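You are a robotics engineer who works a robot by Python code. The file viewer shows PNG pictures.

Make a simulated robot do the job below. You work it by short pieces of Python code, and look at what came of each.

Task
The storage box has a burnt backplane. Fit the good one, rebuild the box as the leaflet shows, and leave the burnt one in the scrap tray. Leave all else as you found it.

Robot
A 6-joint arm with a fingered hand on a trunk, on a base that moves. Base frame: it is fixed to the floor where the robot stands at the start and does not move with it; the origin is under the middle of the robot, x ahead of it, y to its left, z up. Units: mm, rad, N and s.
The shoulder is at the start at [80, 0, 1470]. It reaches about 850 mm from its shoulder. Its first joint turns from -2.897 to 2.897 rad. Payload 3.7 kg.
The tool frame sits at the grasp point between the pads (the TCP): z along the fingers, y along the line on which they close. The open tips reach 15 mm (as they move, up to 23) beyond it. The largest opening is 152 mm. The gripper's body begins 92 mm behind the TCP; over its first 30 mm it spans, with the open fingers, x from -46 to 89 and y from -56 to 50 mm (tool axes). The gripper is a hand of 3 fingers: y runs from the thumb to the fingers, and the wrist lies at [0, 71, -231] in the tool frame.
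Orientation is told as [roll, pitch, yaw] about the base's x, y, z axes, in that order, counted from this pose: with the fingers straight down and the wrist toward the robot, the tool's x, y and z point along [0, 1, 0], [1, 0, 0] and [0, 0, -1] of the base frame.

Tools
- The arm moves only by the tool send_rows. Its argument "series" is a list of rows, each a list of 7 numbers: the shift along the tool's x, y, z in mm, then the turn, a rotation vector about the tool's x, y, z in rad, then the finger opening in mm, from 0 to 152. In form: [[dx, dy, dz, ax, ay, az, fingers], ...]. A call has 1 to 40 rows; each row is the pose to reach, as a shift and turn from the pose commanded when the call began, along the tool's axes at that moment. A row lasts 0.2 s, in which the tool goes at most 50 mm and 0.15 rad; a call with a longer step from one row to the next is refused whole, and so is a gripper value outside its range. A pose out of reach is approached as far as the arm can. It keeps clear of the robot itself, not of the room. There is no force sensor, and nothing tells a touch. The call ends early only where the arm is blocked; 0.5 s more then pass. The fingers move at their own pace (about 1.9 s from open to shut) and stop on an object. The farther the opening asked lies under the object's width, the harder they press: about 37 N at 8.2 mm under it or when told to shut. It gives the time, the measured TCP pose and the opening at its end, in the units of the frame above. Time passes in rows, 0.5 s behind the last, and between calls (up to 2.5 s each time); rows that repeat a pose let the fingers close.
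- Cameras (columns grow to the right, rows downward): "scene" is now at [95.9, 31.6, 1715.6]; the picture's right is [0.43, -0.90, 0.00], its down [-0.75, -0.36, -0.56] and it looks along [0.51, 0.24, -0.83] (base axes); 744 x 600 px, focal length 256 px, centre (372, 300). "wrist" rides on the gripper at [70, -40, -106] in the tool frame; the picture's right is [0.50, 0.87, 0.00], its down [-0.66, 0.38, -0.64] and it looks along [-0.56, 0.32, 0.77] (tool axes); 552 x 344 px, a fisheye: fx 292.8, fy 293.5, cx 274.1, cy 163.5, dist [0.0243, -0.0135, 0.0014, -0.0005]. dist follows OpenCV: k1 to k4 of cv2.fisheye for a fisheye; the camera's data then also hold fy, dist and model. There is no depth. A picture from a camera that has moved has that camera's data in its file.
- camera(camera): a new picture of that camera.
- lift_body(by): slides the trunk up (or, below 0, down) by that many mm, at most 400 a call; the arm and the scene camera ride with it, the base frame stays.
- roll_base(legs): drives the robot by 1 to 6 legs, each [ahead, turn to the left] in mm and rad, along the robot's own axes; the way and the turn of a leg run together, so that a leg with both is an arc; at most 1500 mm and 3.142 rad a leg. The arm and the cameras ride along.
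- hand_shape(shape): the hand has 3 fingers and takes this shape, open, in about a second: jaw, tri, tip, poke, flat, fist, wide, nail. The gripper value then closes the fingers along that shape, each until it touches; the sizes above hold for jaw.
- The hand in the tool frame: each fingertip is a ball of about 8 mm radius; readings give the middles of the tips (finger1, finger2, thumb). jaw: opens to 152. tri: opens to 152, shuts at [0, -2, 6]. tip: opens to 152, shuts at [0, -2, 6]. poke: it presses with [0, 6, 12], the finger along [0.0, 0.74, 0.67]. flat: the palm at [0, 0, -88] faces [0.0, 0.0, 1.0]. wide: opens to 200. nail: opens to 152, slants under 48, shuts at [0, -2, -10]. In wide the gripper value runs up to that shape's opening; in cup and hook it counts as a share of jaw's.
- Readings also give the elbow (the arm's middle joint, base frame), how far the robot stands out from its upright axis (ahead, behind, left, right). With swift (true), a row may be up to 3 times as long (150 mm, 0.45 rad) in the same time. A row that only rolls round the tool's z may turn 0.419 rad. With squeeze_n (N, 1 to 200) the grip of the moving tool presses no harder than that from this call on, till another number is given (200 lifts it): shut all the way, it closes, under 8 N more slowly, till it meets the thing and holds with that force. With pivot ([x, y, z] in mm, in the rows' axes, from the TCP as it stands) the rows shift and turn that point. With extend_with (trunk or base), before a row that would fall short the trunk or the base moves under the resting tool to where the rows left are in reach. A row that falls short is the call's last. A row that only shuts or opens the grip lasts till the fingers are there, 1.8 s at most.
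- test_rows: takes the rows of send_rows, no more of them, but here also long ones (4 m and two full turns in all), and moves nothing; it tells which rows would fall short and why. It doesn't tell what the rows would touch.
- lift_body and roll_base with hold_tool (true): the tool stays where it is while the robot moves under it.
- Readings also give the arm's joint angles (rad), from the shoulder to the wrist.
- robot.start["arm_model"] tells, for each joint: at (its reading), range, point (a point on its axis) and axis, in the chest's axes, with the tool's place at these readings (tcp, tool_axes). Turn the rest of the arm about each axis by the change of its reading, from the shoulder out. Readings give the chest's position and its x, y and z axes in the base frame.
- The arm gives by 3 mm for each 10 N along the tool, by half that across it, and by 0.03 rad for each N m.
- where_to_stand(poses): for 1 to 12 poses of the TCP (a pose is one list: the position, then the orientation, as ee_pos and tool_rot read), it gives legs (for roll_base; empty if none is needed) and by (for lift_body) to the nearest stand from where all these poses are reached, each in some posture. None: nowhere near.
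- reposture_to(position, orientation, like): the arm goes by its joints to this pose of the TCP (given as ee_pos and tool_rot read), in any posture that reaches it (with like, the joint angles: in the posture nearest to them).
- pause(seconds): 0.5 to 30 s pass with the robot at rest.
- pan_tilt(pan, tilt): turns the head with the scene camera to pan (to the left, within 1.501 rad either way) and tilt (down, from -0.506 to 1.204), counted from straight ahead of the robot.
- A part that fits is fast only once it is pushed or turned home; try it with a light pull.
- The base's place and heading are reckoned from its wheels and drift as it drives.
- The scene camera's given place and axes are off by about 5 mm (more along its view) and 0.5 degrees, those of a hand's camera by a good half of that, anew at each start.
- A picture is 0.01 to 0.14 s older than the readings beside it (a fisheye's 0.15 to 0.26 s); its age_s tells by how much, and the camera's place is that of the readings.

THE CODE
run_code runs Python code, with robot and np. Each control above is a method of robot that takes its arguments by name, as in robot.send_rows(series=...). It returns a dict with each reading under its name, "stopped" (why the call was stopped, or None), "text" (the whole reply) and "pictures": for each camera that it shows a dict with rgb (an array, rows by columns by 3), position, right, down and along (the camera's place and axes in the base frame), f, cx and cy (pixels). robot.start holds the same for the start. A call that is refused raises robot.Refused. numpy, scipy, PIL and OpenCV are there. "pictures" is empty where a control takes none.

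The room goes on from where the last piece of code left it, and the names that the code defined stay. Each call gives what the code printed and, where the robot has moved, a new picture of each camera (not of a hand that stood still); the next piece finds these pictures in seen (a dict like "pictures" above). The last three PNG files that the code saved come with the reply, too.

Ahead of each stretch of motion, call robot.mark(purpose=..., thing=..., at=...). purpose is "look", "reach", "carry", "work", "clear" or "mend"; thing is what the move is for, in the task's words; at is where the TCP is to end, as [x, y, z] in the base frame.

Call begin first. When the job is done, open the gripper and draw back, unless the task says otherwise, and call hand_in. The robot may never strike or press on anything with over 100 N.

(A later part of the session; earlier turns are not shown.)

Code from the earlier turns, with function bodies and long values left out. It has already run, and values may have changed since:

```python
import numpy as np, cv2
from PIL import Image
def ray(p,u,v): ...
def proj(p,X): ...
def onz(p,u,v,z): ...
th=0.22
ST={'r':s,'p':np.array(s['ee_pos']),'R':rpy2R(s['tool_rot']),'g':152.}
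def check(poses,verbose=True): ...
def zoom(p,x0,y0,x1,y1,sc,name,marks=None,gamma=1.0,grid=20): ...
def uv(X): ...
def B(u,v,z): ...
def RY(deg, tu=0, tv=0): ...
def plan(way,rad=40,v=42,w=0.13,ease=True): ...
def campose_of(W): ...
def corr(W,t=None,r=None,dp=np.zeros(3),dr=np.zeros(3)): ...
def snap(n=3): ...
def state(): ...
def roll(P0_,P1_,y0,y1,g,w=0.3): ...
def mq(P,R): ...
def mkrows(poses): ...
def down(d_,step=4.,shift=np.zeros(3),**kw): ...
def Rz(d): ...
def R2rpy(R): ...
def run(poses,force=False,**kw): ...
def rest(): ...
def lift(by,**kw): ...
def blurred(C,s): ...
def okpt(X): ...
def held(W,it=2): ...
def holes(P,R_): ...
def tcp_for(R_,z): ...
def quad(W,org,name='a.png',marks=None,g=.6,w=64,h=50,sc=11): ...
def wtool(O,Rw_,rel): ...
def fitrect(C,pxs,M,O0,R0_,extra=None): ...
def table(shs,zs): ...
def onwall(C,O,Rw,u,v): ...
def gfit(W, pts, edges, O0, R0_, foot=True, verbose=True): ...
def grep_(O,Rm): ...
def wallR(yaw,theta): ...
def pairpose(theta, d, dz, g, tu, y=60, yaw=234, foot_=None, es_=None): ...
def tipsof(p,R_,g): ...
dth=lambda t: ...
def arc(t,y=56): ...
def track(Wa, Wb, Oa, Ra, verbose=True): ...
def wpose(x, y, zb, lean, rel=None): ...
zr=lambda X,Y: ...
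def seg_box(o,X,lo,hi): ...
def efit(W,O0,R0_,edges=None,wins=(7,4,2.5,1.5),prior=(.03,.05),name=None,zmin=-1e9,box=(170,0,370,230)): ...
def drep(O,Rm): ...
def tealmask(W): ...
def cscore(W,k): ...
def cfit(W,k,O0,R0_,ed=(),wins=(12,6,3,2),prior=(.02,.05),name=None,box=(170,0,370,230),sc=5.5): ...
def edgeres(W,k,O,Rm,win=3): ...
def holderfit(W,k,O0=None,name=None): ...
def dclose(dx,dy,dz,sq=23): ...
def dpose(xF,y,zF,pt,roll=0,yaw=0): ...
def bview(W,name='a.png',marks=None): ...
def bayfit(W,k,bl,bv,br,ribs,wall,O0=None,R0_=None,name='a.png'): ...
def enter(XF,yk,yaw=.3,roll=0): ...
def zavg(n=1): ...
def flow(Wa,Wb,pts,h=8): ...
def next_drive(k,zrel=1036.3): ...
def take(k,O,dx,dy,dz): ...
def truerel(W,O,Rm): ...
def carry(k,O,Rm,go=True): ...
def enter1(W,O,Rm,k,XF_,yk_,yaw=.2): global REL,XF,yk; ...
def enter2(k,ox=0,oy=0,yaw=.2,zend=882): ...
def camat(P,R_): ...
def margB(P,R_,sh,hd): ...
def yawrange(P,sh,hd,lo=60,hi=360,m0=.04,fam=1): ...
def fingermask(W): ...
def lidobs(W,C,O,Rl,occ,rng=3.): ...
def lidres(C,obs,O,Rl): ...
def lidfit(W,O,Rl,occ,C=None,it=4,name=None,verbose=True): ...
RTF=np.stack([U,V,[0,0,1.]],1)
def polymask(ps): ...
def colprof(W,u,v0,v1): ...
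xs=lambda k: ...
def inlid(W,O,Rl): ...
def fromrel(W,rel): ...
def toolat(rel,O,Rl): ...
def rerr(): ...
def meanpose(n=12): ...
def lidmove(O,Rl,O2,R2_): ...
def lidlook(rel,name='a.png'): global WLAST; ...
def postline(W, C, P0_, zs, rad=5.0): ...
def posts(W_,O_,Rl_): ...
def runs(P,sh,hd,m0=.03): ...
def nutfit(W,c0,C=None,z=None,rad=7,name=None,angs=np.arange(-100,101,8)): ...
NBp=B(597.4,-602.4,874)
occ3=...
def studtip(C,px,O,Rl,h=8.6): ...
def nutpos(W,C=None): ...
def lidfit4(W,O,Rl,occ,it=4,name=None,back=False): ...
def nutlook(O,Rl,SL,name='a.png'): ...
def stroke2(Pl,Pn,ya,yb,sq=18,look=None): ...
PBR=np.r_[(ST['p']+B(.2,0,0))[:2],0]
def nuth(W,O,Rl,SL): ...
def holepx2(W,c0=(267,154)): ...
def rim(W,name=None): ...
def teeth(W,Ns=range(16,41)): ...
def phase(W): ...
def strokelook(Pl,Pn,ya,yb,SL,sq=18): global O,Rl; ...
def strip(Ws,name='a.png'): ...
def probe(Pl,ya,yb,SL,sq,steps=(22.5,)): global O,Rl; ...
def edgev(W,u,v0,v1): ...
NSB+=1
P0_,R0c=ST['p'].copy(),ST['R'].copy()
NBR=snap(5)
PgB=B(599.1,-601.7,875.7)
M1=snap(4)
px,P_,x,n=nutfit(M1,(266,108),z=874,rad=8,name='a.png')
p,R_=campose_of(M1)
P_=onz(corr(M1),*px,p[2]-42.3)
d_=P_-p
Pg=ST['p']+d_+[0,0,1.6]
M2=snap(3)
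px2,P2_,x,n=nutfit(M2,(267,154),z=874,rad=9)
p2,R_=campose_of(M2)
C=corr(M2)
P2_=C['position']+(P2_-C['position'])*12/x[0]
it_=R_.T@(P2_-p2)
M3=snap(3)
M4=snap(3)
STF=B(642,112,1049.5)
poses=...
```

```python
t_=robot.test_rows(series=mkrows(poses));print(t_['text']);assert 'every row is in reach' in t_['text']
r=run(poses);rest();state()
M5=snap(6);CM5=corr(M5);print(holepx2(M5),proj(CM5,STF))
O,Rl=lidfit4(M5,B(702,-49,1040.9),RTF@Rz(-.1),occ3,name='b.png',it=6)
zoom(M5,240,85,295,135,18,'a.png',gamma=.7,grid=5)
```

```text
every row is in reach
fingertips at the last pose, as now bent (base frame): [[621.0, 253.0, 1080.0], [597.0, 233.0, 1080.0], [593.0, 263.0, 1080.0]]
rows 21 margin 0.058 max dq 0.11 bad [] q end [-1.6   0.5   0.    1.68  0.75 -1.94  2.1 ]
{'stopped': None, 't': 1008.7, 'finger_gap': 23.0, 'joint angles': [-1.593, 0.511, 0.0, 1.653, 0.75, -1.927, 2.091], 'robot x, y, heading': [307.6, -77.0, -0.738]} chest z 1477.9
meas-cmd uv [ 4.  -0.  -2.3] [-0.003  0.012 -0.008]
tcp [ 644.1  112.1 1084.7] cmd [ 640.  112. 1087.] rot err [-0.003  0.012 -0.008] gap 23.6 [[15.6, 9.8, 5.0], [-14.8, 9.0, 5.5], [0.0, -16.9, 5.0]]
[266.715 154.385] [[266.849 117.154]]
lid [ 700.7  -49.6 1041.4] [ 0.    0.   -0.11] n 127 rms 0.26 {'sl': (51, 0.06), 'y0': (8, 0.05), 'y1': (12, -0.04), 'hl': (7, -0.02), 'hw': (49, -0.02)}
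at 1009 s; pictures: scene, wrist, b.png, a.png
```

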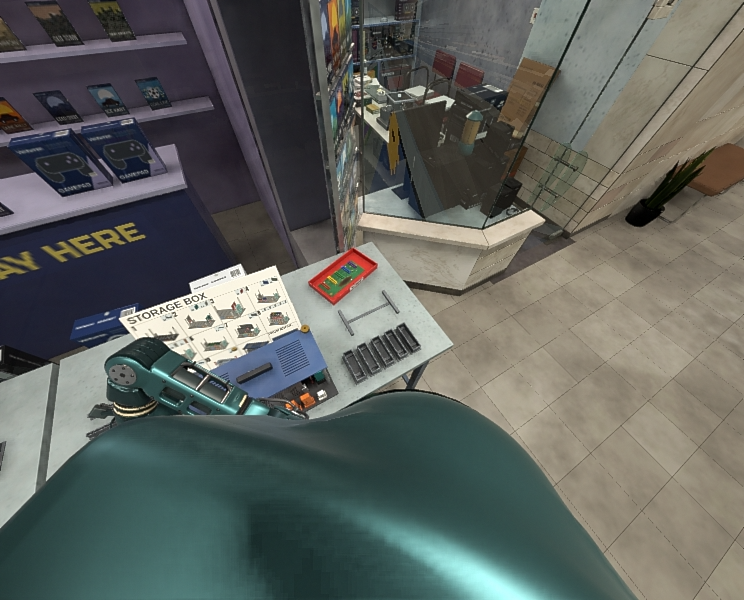

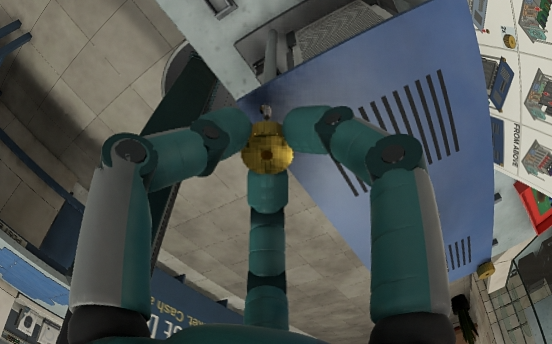

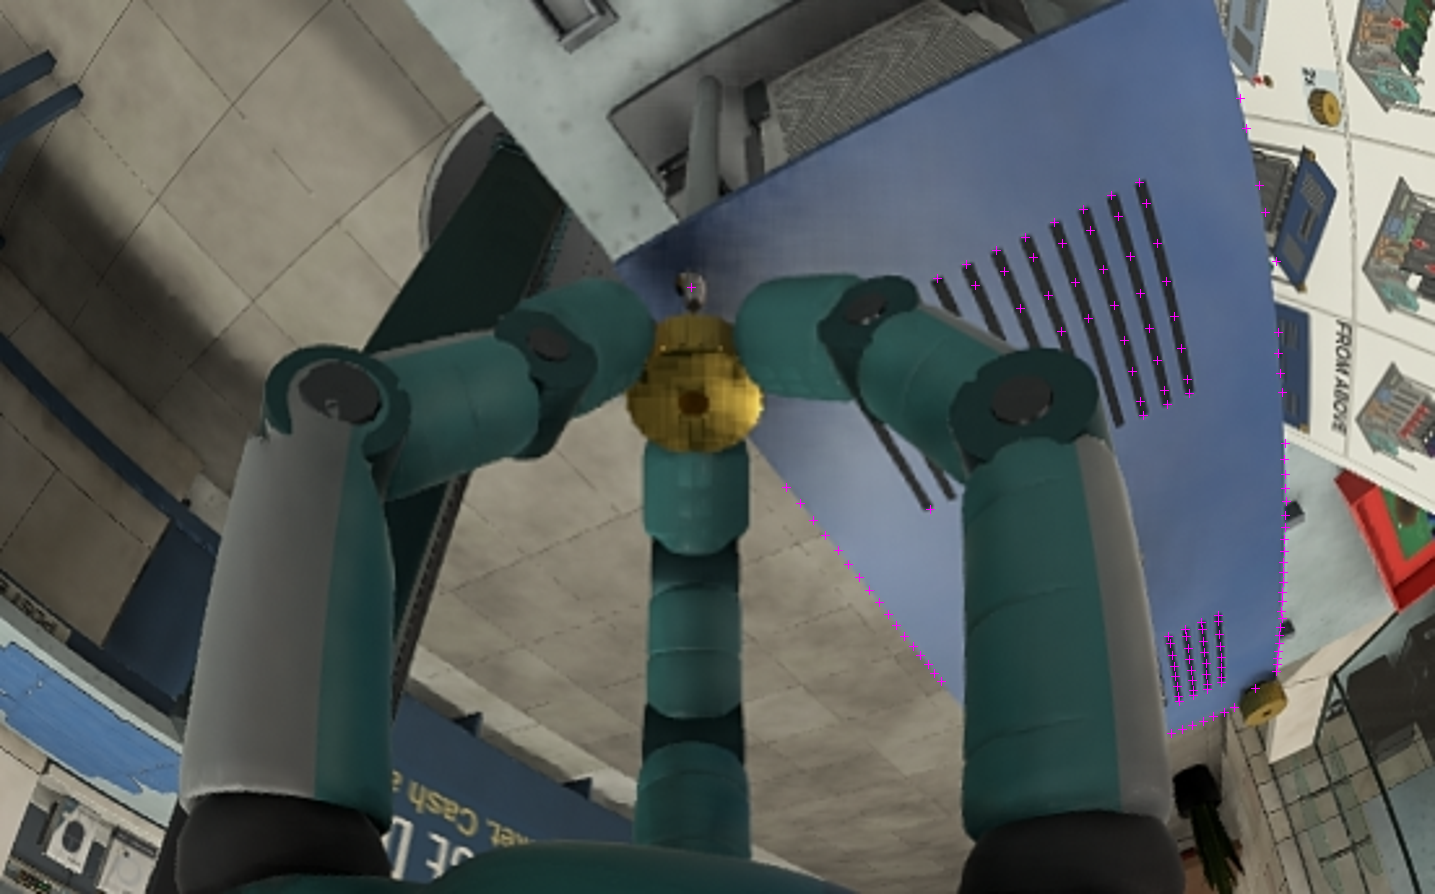

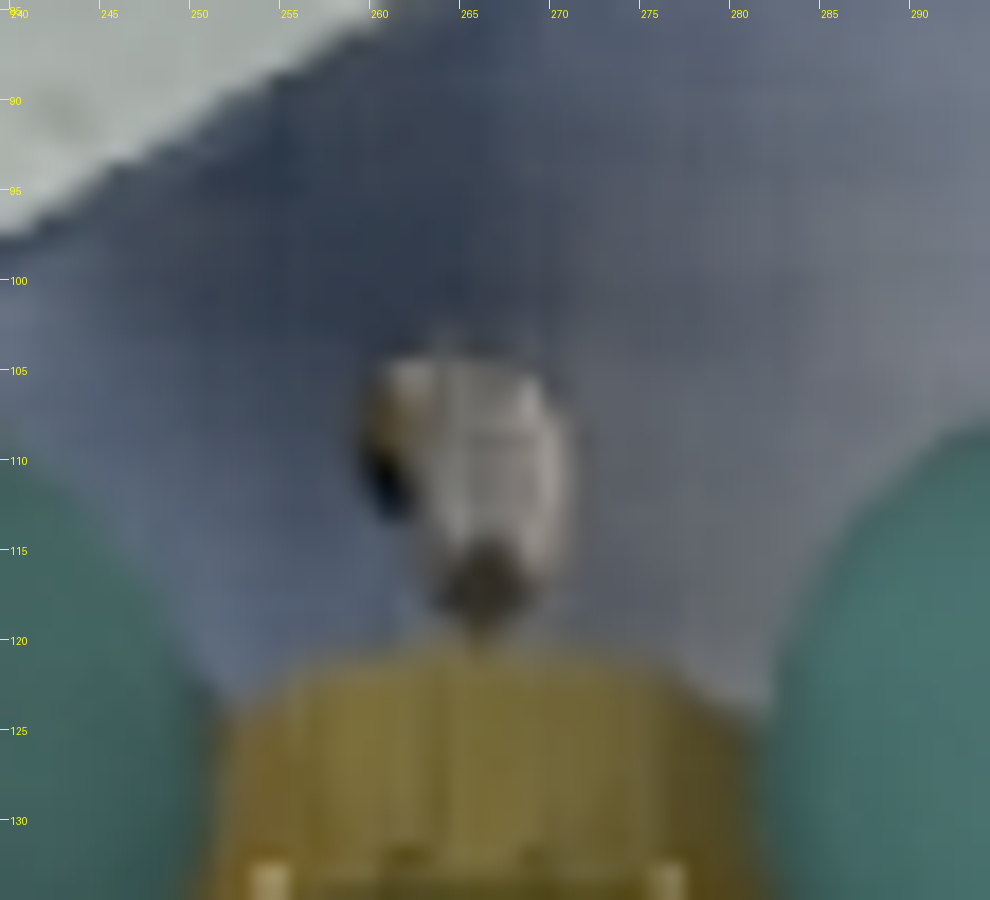

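```python
T_=studtip(CM5,(266.5,117.0),O,Rl);SFL=Rl.T@(T_-O);p,R_=campose_of(M5)
print(uv(T_),SFL.round(1),'in tool',(R_.T@(T_-p)).round(1))
d=ray(CM5,*holepx2(M5));top=CM5['position']+d*((p+R_@np.array([0,0,1.]) -CM5['position'])@R_[:,2])/(d@R_[:,2]);bot=top+15*R_[:,2];e_=bot-T_;print('nut bottom - tip',uv(e_))
P_=ST['p']-e_+[0,0,2.2]
r=run(plan([(P_,RY(304),10.)],v=6));rest();state()
NUTT=np.array([.5,0,1.0])
def nutlook(O,Rl,SL,name='a.png'):
    W=snap(5);O,Rl=lidfit4(W,O,Rl,occ3);p,R_=campose_of(W);C=corr(W);px=holepx2(W)
    d=ray(C,*px);top=C['position']+d*((p+R_@NUTT-C['position'])@R_[:,2])/(d@R_[:,2]);bot=top+15*R_[:,2]
    print('hole px',np.round(px,2),'nut bottom - tip',uv(bot-(O+Rl@SL)),'nut top over lid',round(top[2]-O[2],2),'tcp over lid',round(p[2]-O[2],2),'cmd z',round(ST['p'][2],1))
    zoom(W,200,85,340,200,8,name,gamma=.75);return W,O,Rl,bot-(O+Rl@SL)
M6_,O,Rl,e_=nutlook(O,Rl,SFL)
```

```text
[ 642.1  112.5 1050. ] [-59.  162.    8.6] in tool [-0.  -0.9 34.7]
nut bottom - tip [ 1.1 -0.3 18.7]
rows 5 margin 0.058 max dq 0.04 bad [] q end [-1.6   0.5   0.    1.62  0.76 -1.95  1.98]
{'stopped': None, 't': 1010.7, 'finger_gap': 23.6, 'joint angles': [-1.592, 0.511, 0.0, 1.585, 0.768, -1.941, 1.972], 'robot x, y, heading': [307.6, -77.0, -0.738]} chest z 1477.9
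meas-cmd uv [ 4.3 -0.7 -2.2] [-0.005  0.013 -0.007]
tcp [ 643.3  111.6 1068.4] cmd [ 638.9  112.3 1070.5] rot err [-0.007  0.013 -0.007] gap 23.6 [[15.6, 9.8, 5.0], [-14.8, 9.0, 5.5], [0.0, -16.9, 5.0]]
lid [ 701.6  -48.9 1040.6] [ 0.    0.   -0.15] n 97 rms 0.42 {'sl': (27, 0.05), 'y0': (5, 0.12), 'y1': (7, -0.0), 'hl': (1, -0.16), 'hw': (57, -0.04)}
hole px [268.61 153.12] nut bottom - tip [ 1.8 -0.7  2.9] nut top over lid 26.47 tcp over lid 27.49 cmd z 1070.5
at 1011 s; pictures: scene, wrist, a.png
```

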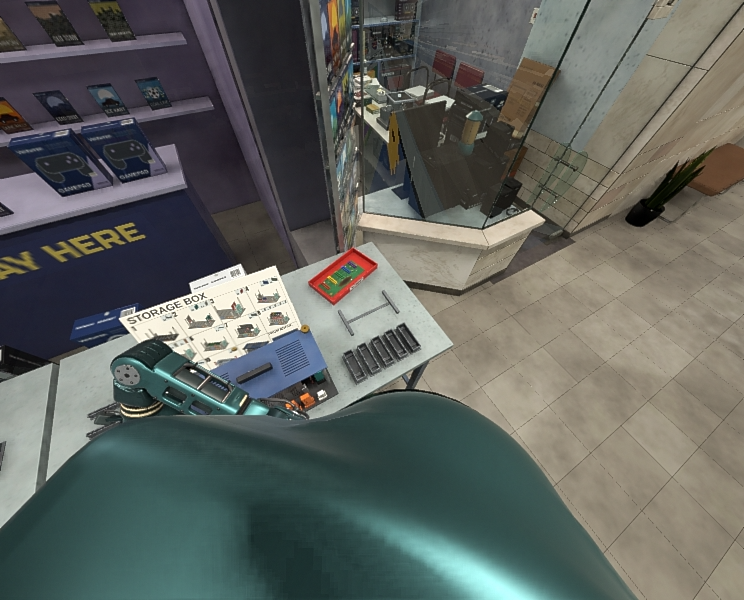

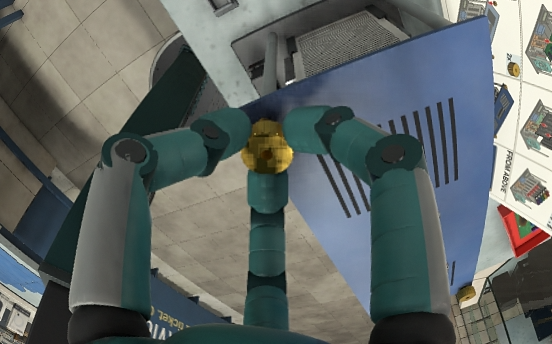

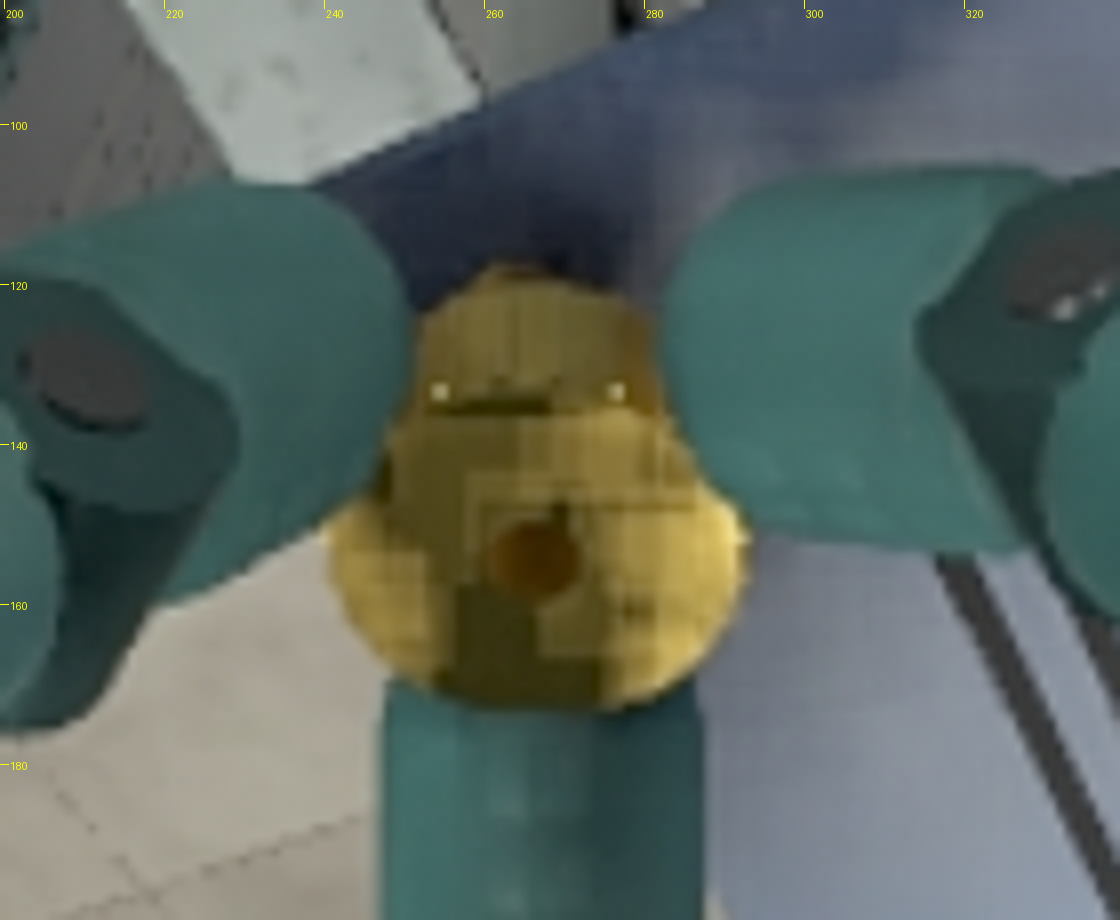

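```python
def nutoff(W,O,Rl,SL,px):
    p,R_=campose_of(W);C=corr(W);d=ray(C,*px);top=C['position']+d*((p+R_@NUTT-C['position'])@R_[:,2])/(d@R_[:,2]);bot=top+15*R_[:,2];return bot-(O+Rl@SL)
O,Rl=lidfit4(M6_,O,Rl,occ3,name='b.png')
print(uv(nutoff(M6_,O,Rl,SFL,(266.6,154.6))))
O_,R__=lidfit4(M5,O,Rl,occ3);print(uv(nutoff(M5,O_,R__,SFL,(266.6,154.6))))
for W_ in (M5,M6_):
    Of_,Rf__,ob=lidfit(W_,O,Rl,occ3);print(uv(nutoff(W_,Of_,Rf__,Rf__.T@(studtip(CM5,(266.5,117),Of_,Rf__)-Of_) if W_ is M5 else SL_,(266.6,154.6))))
    if W_ is M5: SL_=Rf__.T@(studtip(CM5,(266.5,117),Of_,Rf__)-Of_);print(SL_)
```

```text
lid [ 701.6  -48.9 1040.6] [ 0.    0.   -0.15] n 97 rms 0.42 {'sl': (27, 0.05), 'y0': (5, 0.12), 'y1': (7, -0.0), 'hl': (1, -0.16), 'hw': (57, -0.04)}
[ 0.6 -1.   2.9]
lid [ 700.7  -49.6 1041.4] [ 0.    0.   -0.11] n 127 rms 0.26 {'sl': (51, 0.06), 'y0': (8, 0.05), 'y1': (12, -0.04), 'hl': (7, -0.02), 'hw': (49, -0.02)}
[ 1.  -0.3 18.7]
lid [ 700.7  -49.2 1041.6] roll(+V end up),pitch(front up),yaw [ 0.08 -0.08 -0.1 ] n 142 rms 0.59 {'sl': (51, 0.05), 'y0': (8, 0.07), 'y1': (12, -0.29), 'hl': (21, 0.02), 'hw': (50, -0.07)}
[ 0.9 -0.5 18.4]
[-58.774 161.718   8.6  ]
lid [ 701.6  -48.3 1040.7] roll(+V end up),pitch(front up),yaw [ 0.22 -0.05 -0.08] n 104 rms 0.52 {'sl': (27, -0.01), 'y0': (5, -0.05), 'y1': (7, -0.3), 'hl': (8, 0.18), 'hw': (57, -0.04)}
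[ 0.6 -1.3  2.2]
at 1011 s; pictures: b.png
```

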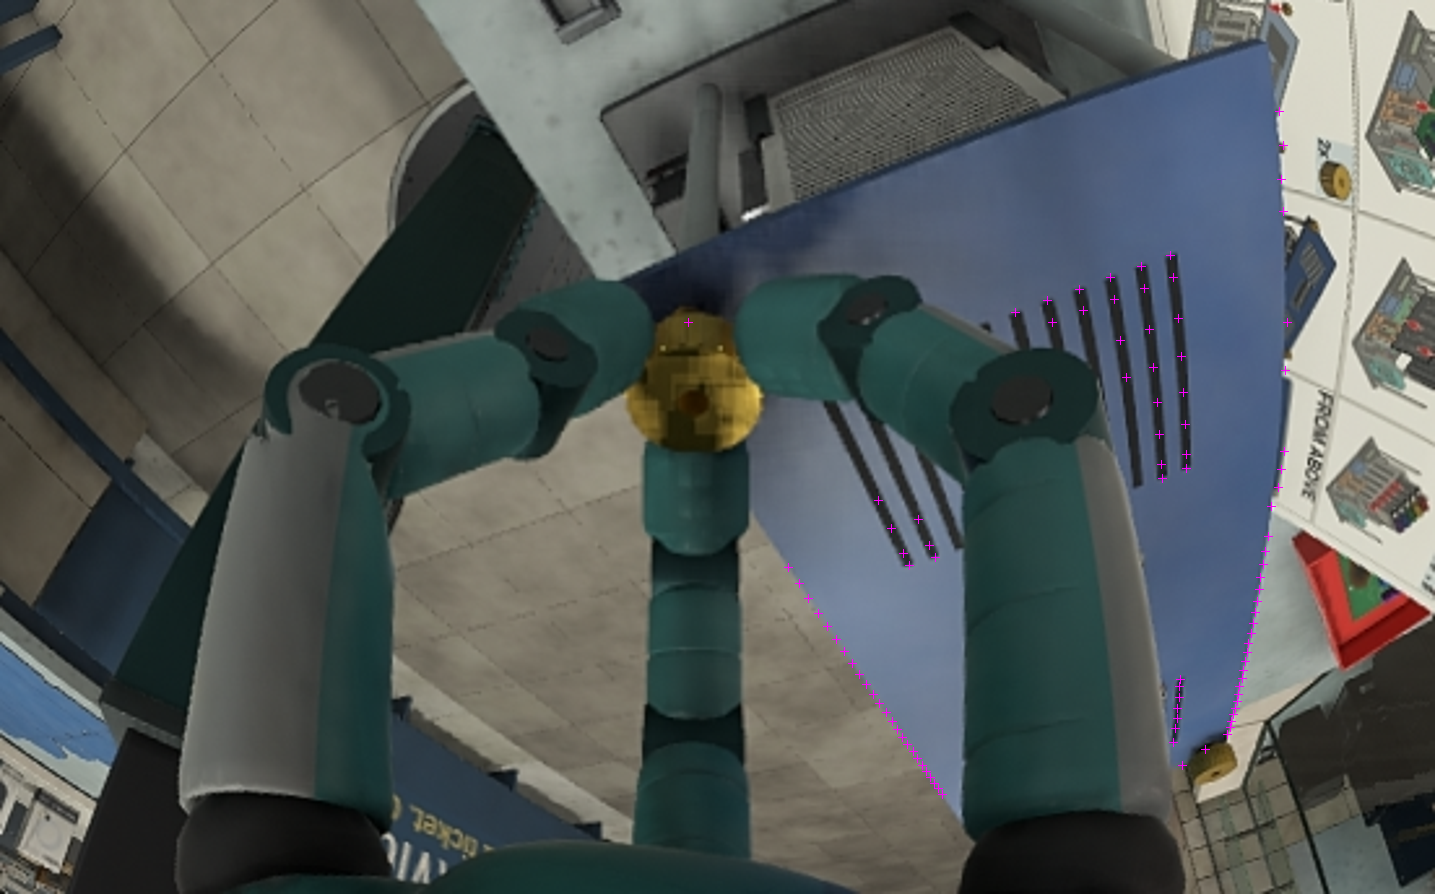

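```python
r=down(6.,step=1.5,shift=B(-.3,1.2,0));rest();state()
M7=snap(5);O,Rl=lidfit4(M7,O,Rl,occ3);print('tcp over lid',round(campose_of(M7)[0][2]-O[2],2),uv(nutoff(M7,O,Rl,SFL,(266.6,154.6))),ST['p'][2])
ims=[]
for W_ in (M6_,M7):
    zoom(W_,230,100,305,185,9,'a.png',gamma=.6,grid=10);ims.append(np.array(Image.open('a.png')))
Image.fromarray(np.hstack(ims)).save('a.png')
```

```text
rows 5 margin 0.06 max dq 0.03 bad [] q end [-1.6   0.49  0.    1.61  0.76 -1.93  1.97]
{'stopped': None, 't': 1012.7, 'finger_gap': 23.1, 'joint angles': [-1.593, 0.51, 0.0, 1.569, 0.761, -1.927, 1.962], 'robot x, y, heading': [307.6, -77.0, -0.738]} chest z 1477.9
meas-cmd uv [ 5.7  0.3 -1.2] [-0.005  0.012 -0.007]
tcp [ 644.3  113.7 1063.3] cmd [ 638.6  113.5 1064.5] rot err [-0.005  0.012 -0.007] gap 23.8 [[15.6, 9.8, 5.0], [-15.4, 9.0, 3.8], [0.0, -16.9, 5.0]]
lid [ 702.2  -48.4 1041.8] [ 0.    0.   -0.11] n 104 rms 0.48 {'sl': (28, 0.03), 'y0': (6, 0.13), 'y1': (6, -0.04), 'hl': (0, 0.0), 'hw': (64, -0.08)}
tcp over lid 22.86 [ 0.9  0.7 -1.7] 1064.5003076984742
at 1013 s; pictures: scene, wrist, a.png
```

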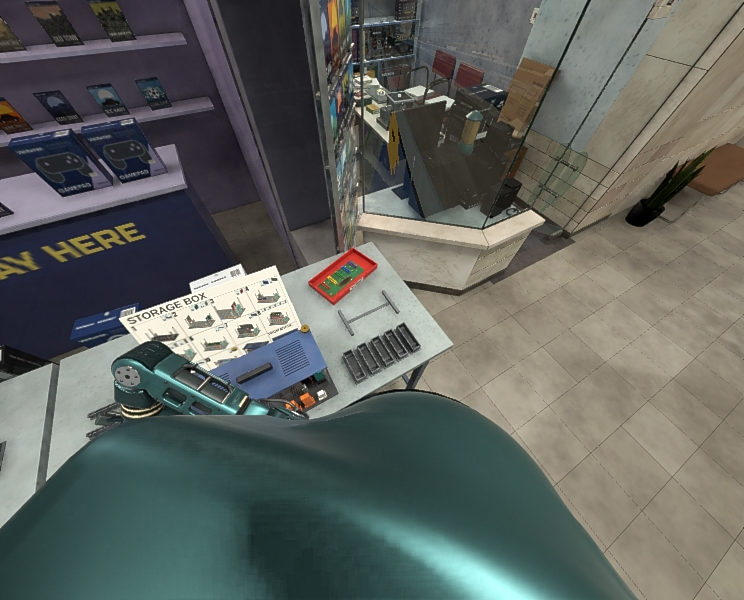

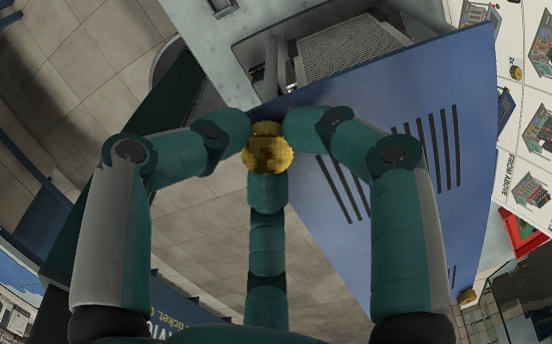

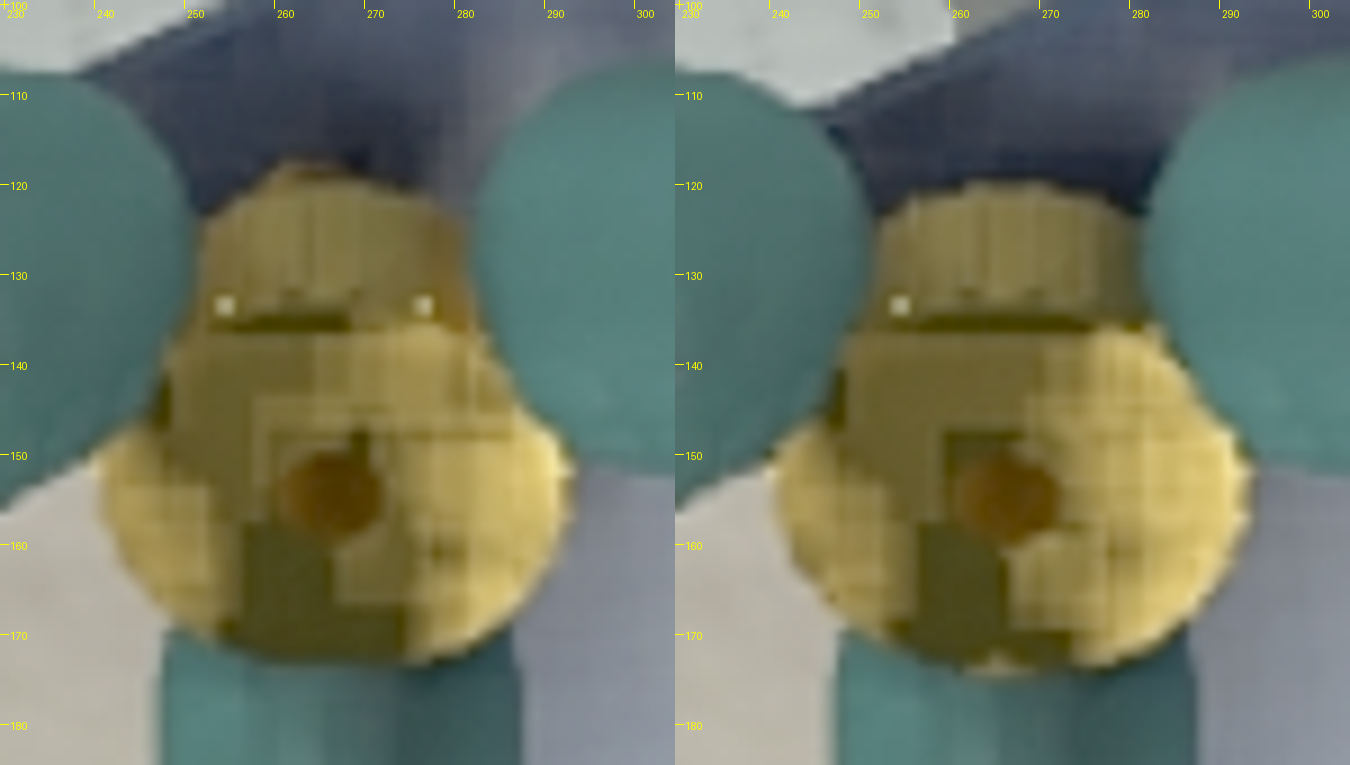

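```python
r=down(3.,step=1.,shift=B(-.7,-.5,0));rest();state()
M8=snap(5);O,Rl=lidfit4(M8,O,Rl,occ3);print('tcp over lid',round(campose_of(M8)[0][2]-O[2],2),uv(nutoff(M8,O,Rl,SFL,(266.6,154.6))),ST['p'][2])
ims=[]
for W_ in (M7,M8):
    zoom(W_,230,100,305,185,9,'a.png',gamma=.6,grid=10);ims.append(np.array(Image.open('a.png')))
Image.fromarray(np.hstack(ims)).save('a.png')
```

```text
rows 4 margin 0.073 max dq 0.04 bad [] q end [-1.6   0.49  0.    1.6   0.75 -1.93  1.96]
{'stopped': None, 't': 1014.5, 'finger_gap': 23.0, 'joint angles': [-1.593, 0.501, 0.0, 1.569, 0.759, -1.92, 1.955], 'robot x, y, heading': [307.6, -77.0, -0.738]} chest z 1477.9
meas-cmd uv [ 5.6 -0.8 -1.8] [-0.005  0.012 -0.007]
tcp [ 643.5  112.2 1059.7] cmd [ 637.9  113.  1061.5] rot err [-0.005  0.012 -0.007] gap 23.1 [[15.6, 9.8, 5.0], [-14.3, 8.4, 4.4], [0.0, -16.9, 5.0]]
lid [ 700.4  -48.7 1042. ] [ 0.    0.   -0.17] n 106 rms 0.23 {'sl': (29, 0.2), 'y0': (7, 0.08), 'y1': (6, -0.06), 'hl': (2, -0.1), 'hw': (62, -0.06)}
tcp over lid 18.91 [-0.4 -0.2 -5.7] 1061.5003076984742
at 1015 s; pictures: scene, wrist, a.png
```

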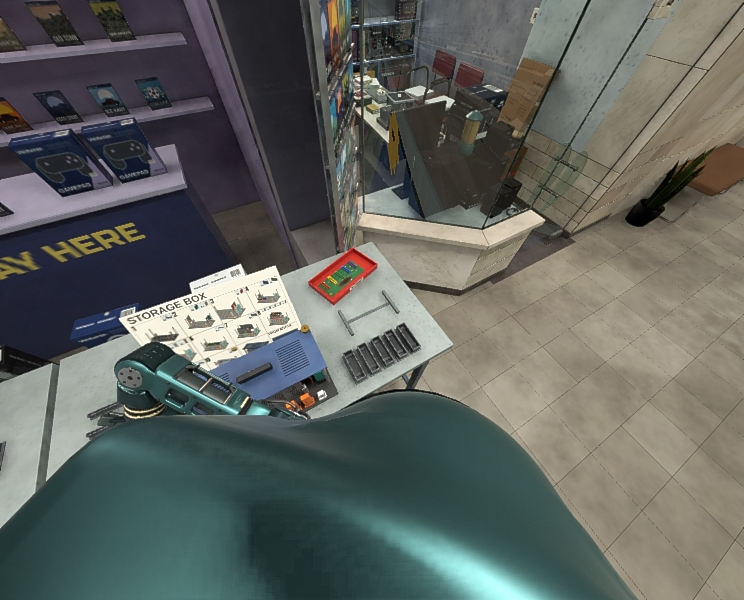

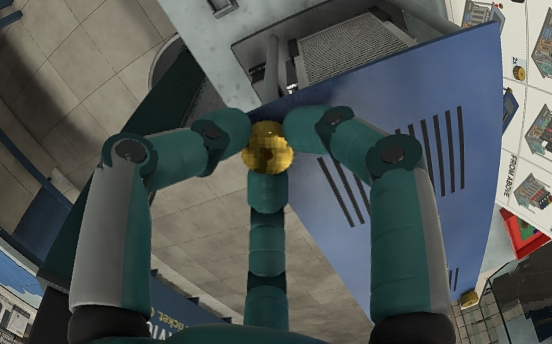

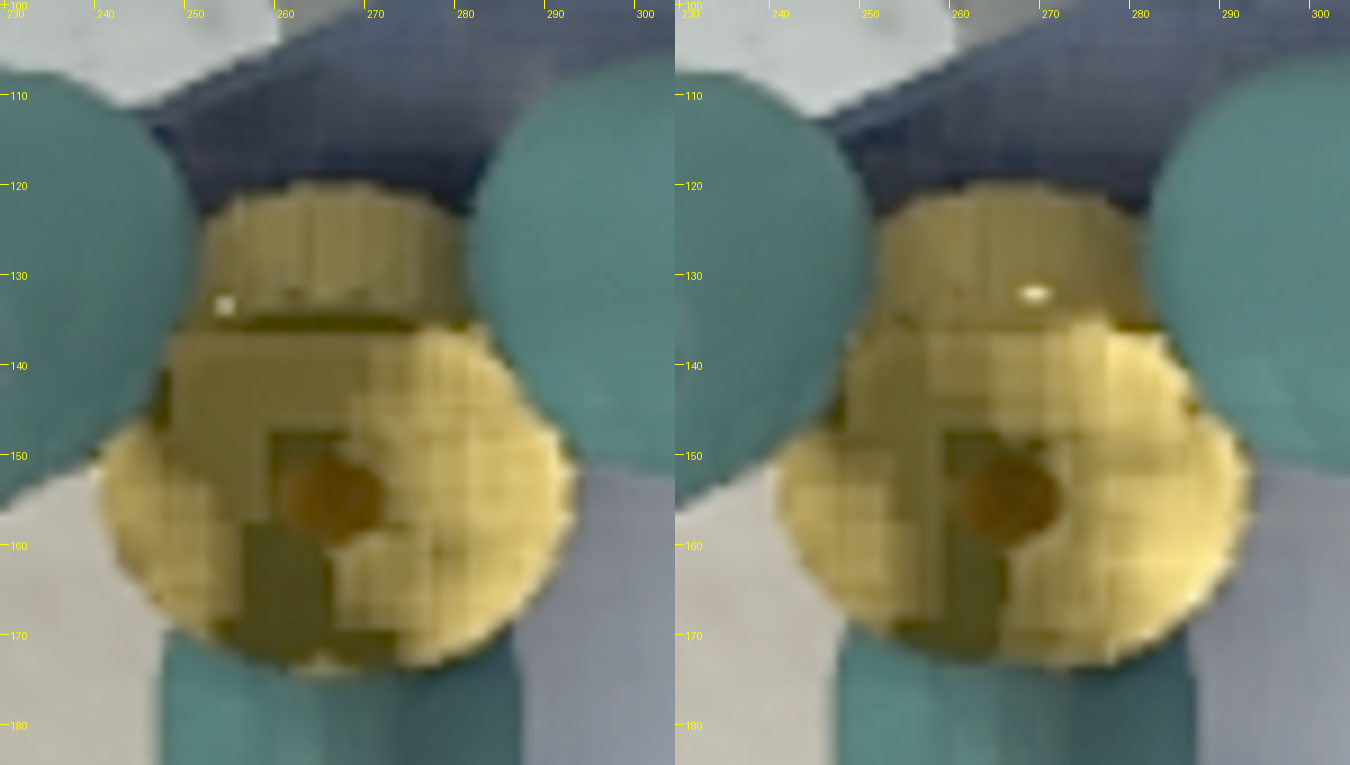

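```python
robot.mark(purpose='work',thing='second nut',at=list(STF+[0,0,8]))
P0_=ST['p']+B(.2,.1,-1.5)
r=run([(P0_+[0,0,.7],RY(304),10.),(P0_,RY(304),10.)]+roll(P0_,P0_+[0,0,-.2],304,237,10.,.2));rest();state()
M9=snap(5);O,Rl=lidfit4(M9,O,Rl,occ3,name='b.png');print('tcp over lid',round(campose_of(M9)[0][2]-O[2],2),holepx2(M9),uv(nutoff(M9,O,Rl,SFL,holepx2(M9))),ST['p'][2],nuth(M9,O,Rl,SFL),phase(M9),phase(M4))
zoom(M9,200,85,340,200,8,'a.png',gamma=.7)
```

```text
rows 9 margin 0.04 max dq 0.18 bad [] q end [-1.73  0.33  0.    1.87  0.14 -1.51  2.96]
{'stopped': None, 't': 1017.3, 'finger_gap': 23.4, 'joint angles': [-1.717, 0.337, 0.0, 1.848, 0.147, -1.503, 2.964], 'robot x, y, heading': [307.6, -77.0, -0.738]} chest z 1477.9
meas-cmd uv [ 5.2  0.3 -0.3] [ 0.001  0.005 -0.011]
tcp [ 643.3  113.3 1059.5] cmd [ 638.1  113.1 1059.8] rot err [-0.     0.005 -0.008] gap 23.4 [[15.6, 9.8, 5.0], [-14.3, 8.4, 4.4], [0.0, -16.9, 5.0]]
lid [ 700.6  -48.2 1040.1] [0.   0.   0.06] n 70 rms 0.23 {'sl': (38, -0.02), 'y0': (7, 0.14), 'y1': (6, -0.42), 'hl': (6, 0.25), 'hw': (13, -0.23)}
tcp over lid 18.16 [267.2   155.604] [-0.4 -0.5 -6.4] 1059.8003076984742 (np.float64(17.49), array([-1.1, -0. ])) (5.8, 2.0) (-6.9, 2.1)
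at 1018 s; pictures: scene, wrist, b.png, a.png
```

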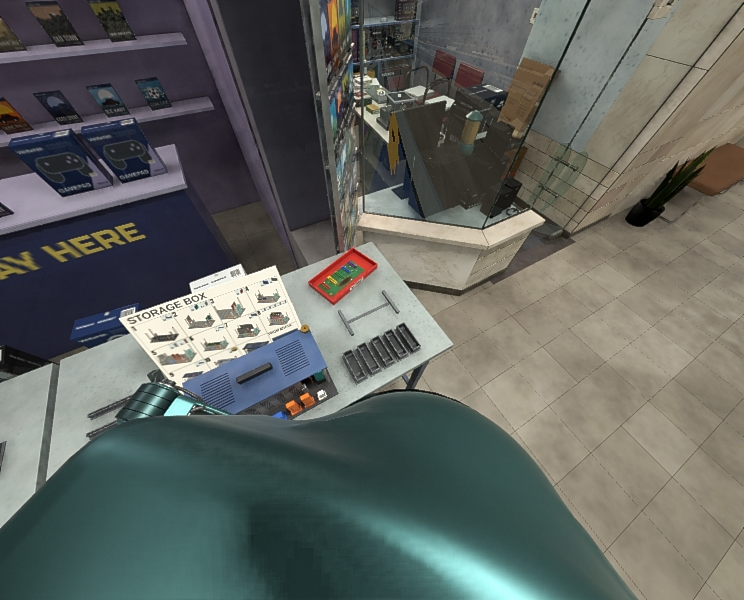

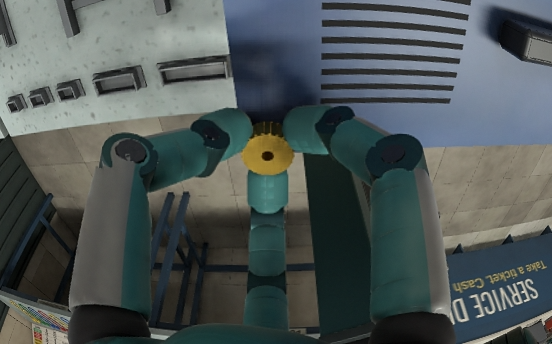

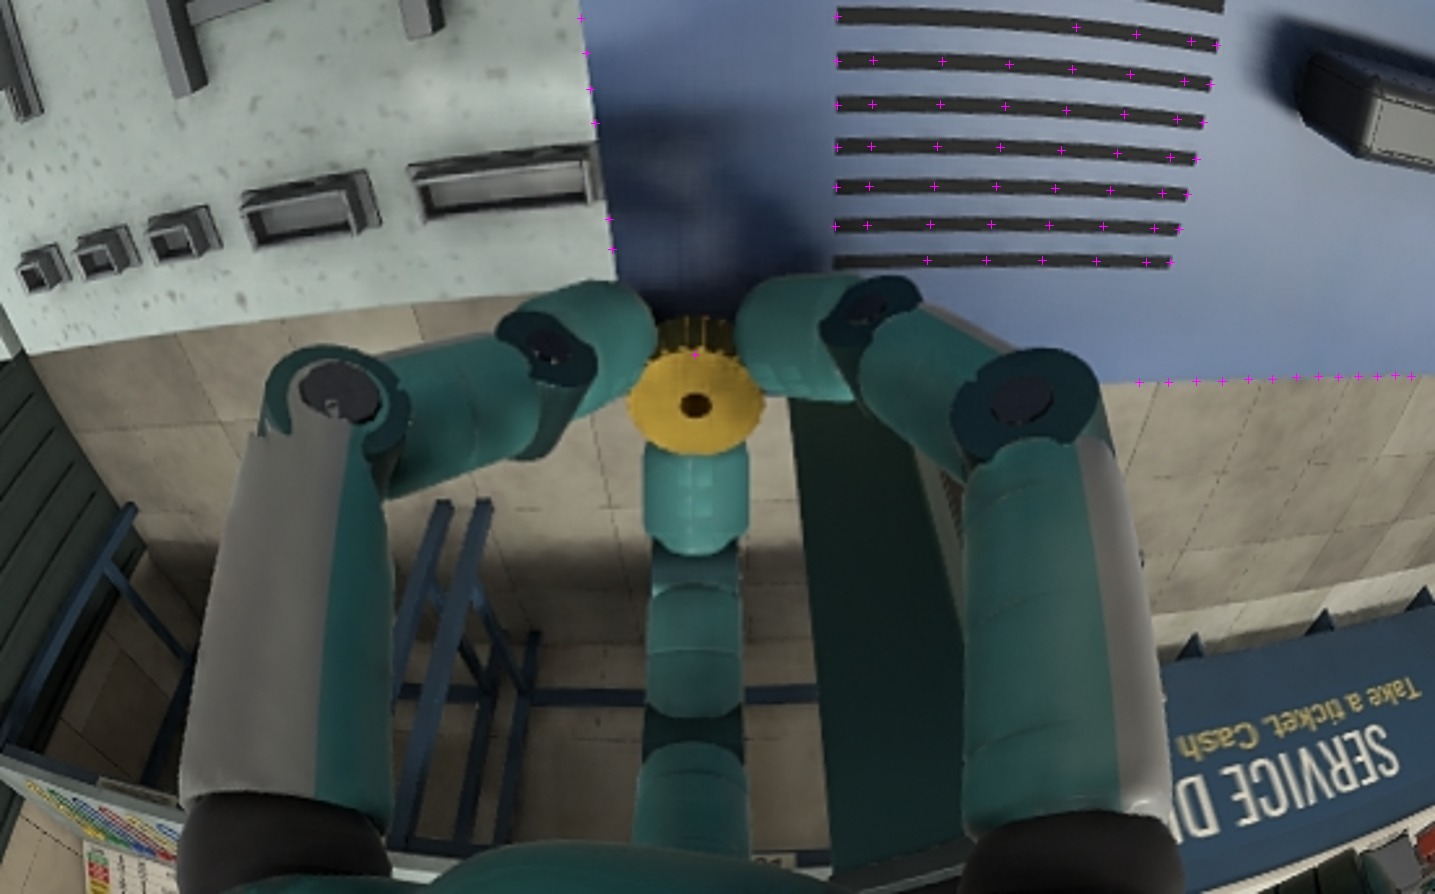

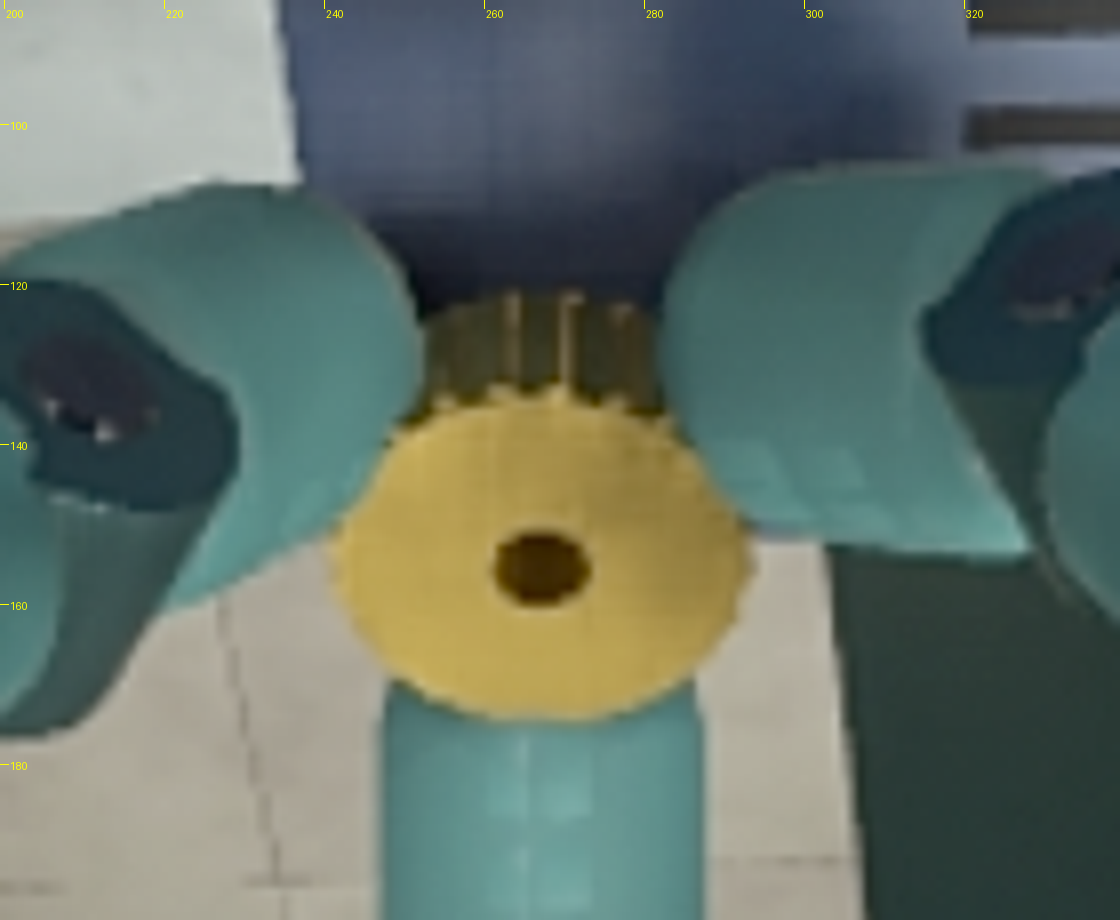

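```python
PFL=np.r_[(ST['p']+B(.1,.2,0))[:2],0];NSF=1;FS=[M9]
def still(SL):
    global O,Rl
    rest();W_=snap(5);FS.append(W_);O,Rl=lidfit4(W_,B(701.,-48.7,1040.9),RTF@Rz(-.1),occ3,it=5)
    y=np.degrees(R2rpy(campose_of(W_)[1])[2]-th)%360;ph=phase(W_)
    print('   strokes',NSF,'angle',round((y-ph[0])%15,1),ph,holepx2(W_).round(1),nuth(W_,O,Rl,SL),'tcp',round(campose_of(W_)[0][2]-O[2],2));return W_
for k in range(5):
    z=1060.7-.15*k
    r=stroke2(PFL+[0,0,z],PFL+[0,0,z-1.1],307,237);NSF+=1
W_=still(SFL);zoom(W_,200,85,340,200,8,'a.png',gamma=.7)
```

```text
1022.7 [ 644.4  112.3 1057.8] dz -1.8 yaw err -0.009 22.9 None
1027.8 [ 642.5  113.1 1058.2] dz -1.2 yaw err -0.005 24.0 None
1033.0 [ 642.4  112.5 1058.2] dz -1.1 yaw err -0.01 17.5 None
1038.1 [ 642.8  113.2 1057. ] dz -2.2 yaw err -0.008 24.0 None
1042.9 [ 642.8  112.6 1057.1] dz -1.9 yaw err -0.008 23.4 None
lid [ 701.9  -48.6 1042.1] [0.   0.   0.07] n 71 rms 0.48 {'sl': (37, -0.05), 'y0': (8, 0.05), 'y1': (6, -0.5), 'hl': (7, 0.16), 'hw': (13, -0.15)}
   strokes 6 angle 4.7 (6.7, 1.8) [266.5 157.6] (np.float64(16.73), array([-0.9, -0. ])) tcp 16.22
at 1043 s; pictures: scene, wrist, a.png
```

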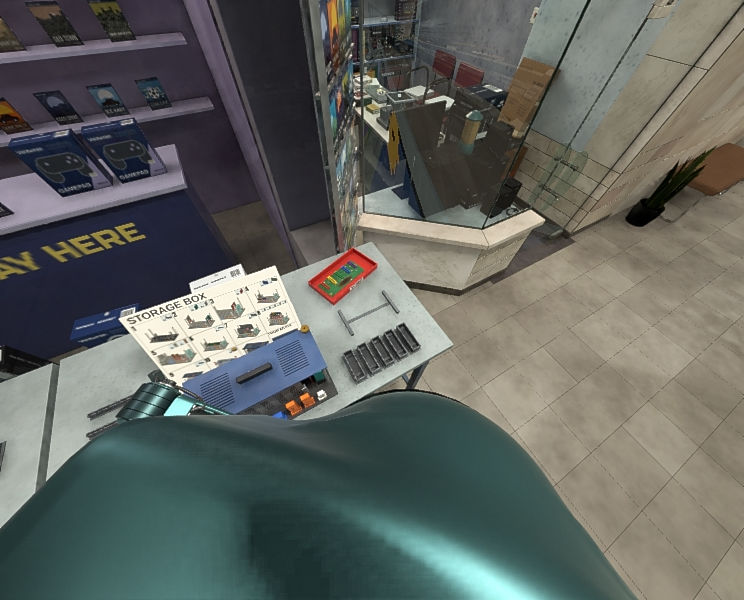

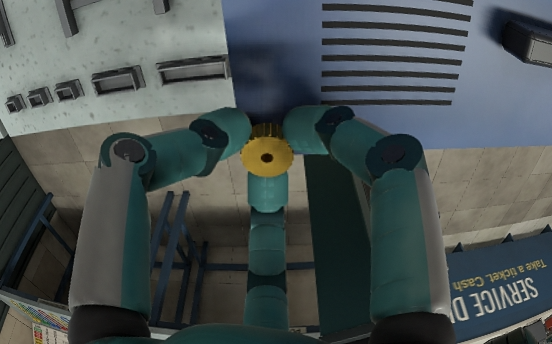

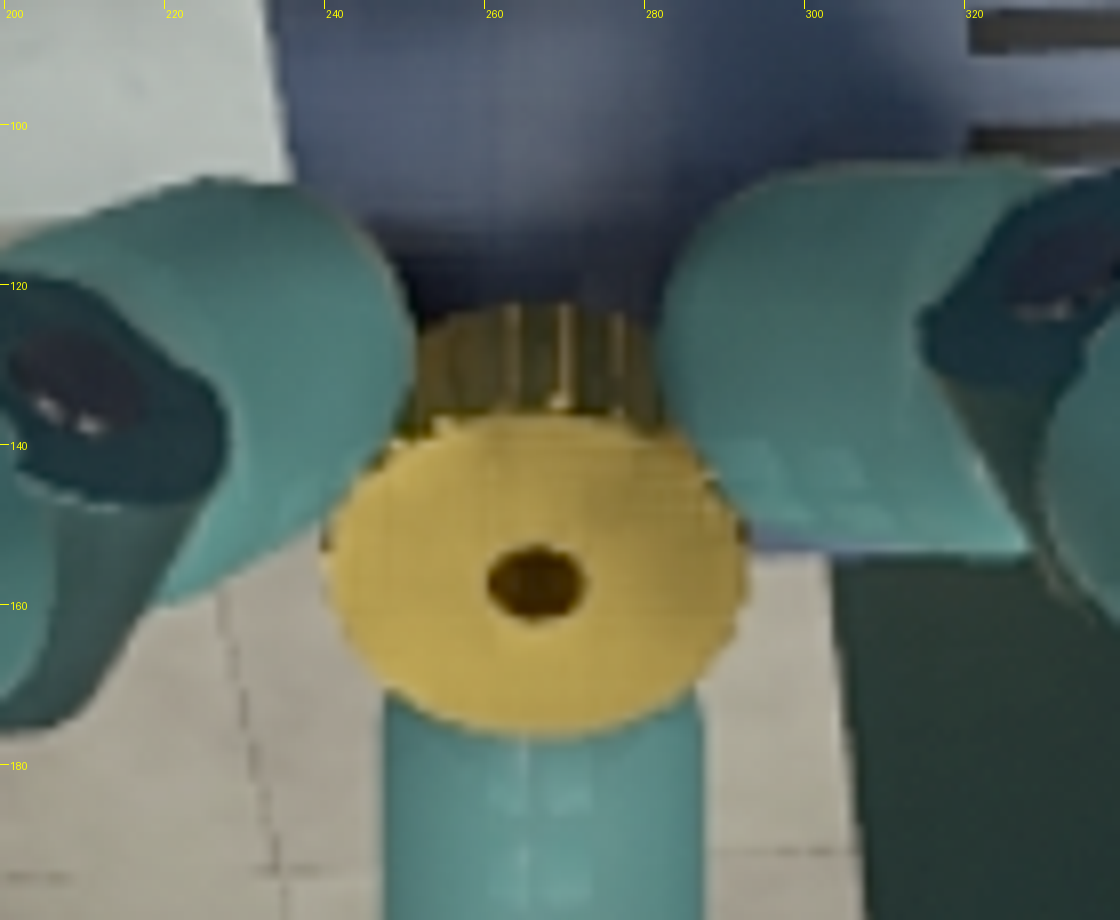

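```python
for k in range(14):
    z=1060.1-.085*k
    r=stroke2(PFL+[0,0,z],PFL+[0,0,z-.3],307,237);NSF+=1
    if k in (7,13): W_=still(SFL)
zoom(W_,200,85,340,200,8,'a.png',gamma=.7)
```

```text
1048.4 [ 643.2  112.7 1056.8] dz -3.0 yaw err -0.008 24.4 None
1053.2 [ 642.7  113.  1057.2] dz -2.5 yaw err -0.009 23.8 None
1057.9 [ 643.   112.8 1057.3] dz -2.3 yaw err -0.002 24.6 None
1063.0 [ 643.1  111.2 1056.5] dz -3.0 yaw err -0.007 23.9 None
1067.8 [ 643.1  111.7 1056.6] dz -2.9 yaw err -0.01 22.8 None
1072.6 [ 641.5  116.5 1058.4] dz -1.0 yaw err 0.005 24.8 None
1077.0 [ 643.2  112.2 1057. ] dz -2.3 yaw err -0.011 27.7 None
1081.3 [ 643.5  112.7 1056.5] dz -2.7 yaw err -0.008 26.0 None
lid [ 701.8  -49.8 1041.3] [0.   0.   0.03] n 70 rms 0.4 {'sl': (37, -0.03), 'y0': (8, 0.12), 'y1': (6, -0.63), 'hl': (6, 0.28), 'hw': (13, -0.12)}
   strokes 14 angle 4.6 (7.0, 1.6) [267.2 157.3] (np.float64(15.87), array([-1., -0.])) tcp 15.51
1086.6 [ 643.4  113.6 1056.5] dz -2.6 yaw err -0.01 21.4 None
1091.6 [ 642.7  112.7 1057. ] dz -2.0 yaw err -0.01 23.6 None
1096.5 [ 642.4  112.6 1057.4] dz -1.5 yaw err -0.007 21.4 None
1101.4 [ 642.7  112.7 1056.9] dz -2.0 yaw err -0.002 24.4 None
1106.5 [ 642.2  113.  1057.4] dz -1.4 yaw err -0.003 21.9 None
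1111.5 [ 643.1  112.  1056.9] dz -1.8 yaw err -0.011 21.1 None
lid [ 701.1  -49.3 1040.2] [0.   0.   0.04] n 70 rms 0.31 {'sl': (37, -0.03), 'y0': (8, 0.05), 'y1': (6, -0.44), 'hl': (6, 0.23), 'hw': (13, -0.14)}
   strokes 20 angle 10.1 (1.4, 1.4) [267.3 155. ] (np.float64(14.93), array([-1., -0.])) tcp 16.25
at 1112 s; pictures: scene, wrist, a.png
```

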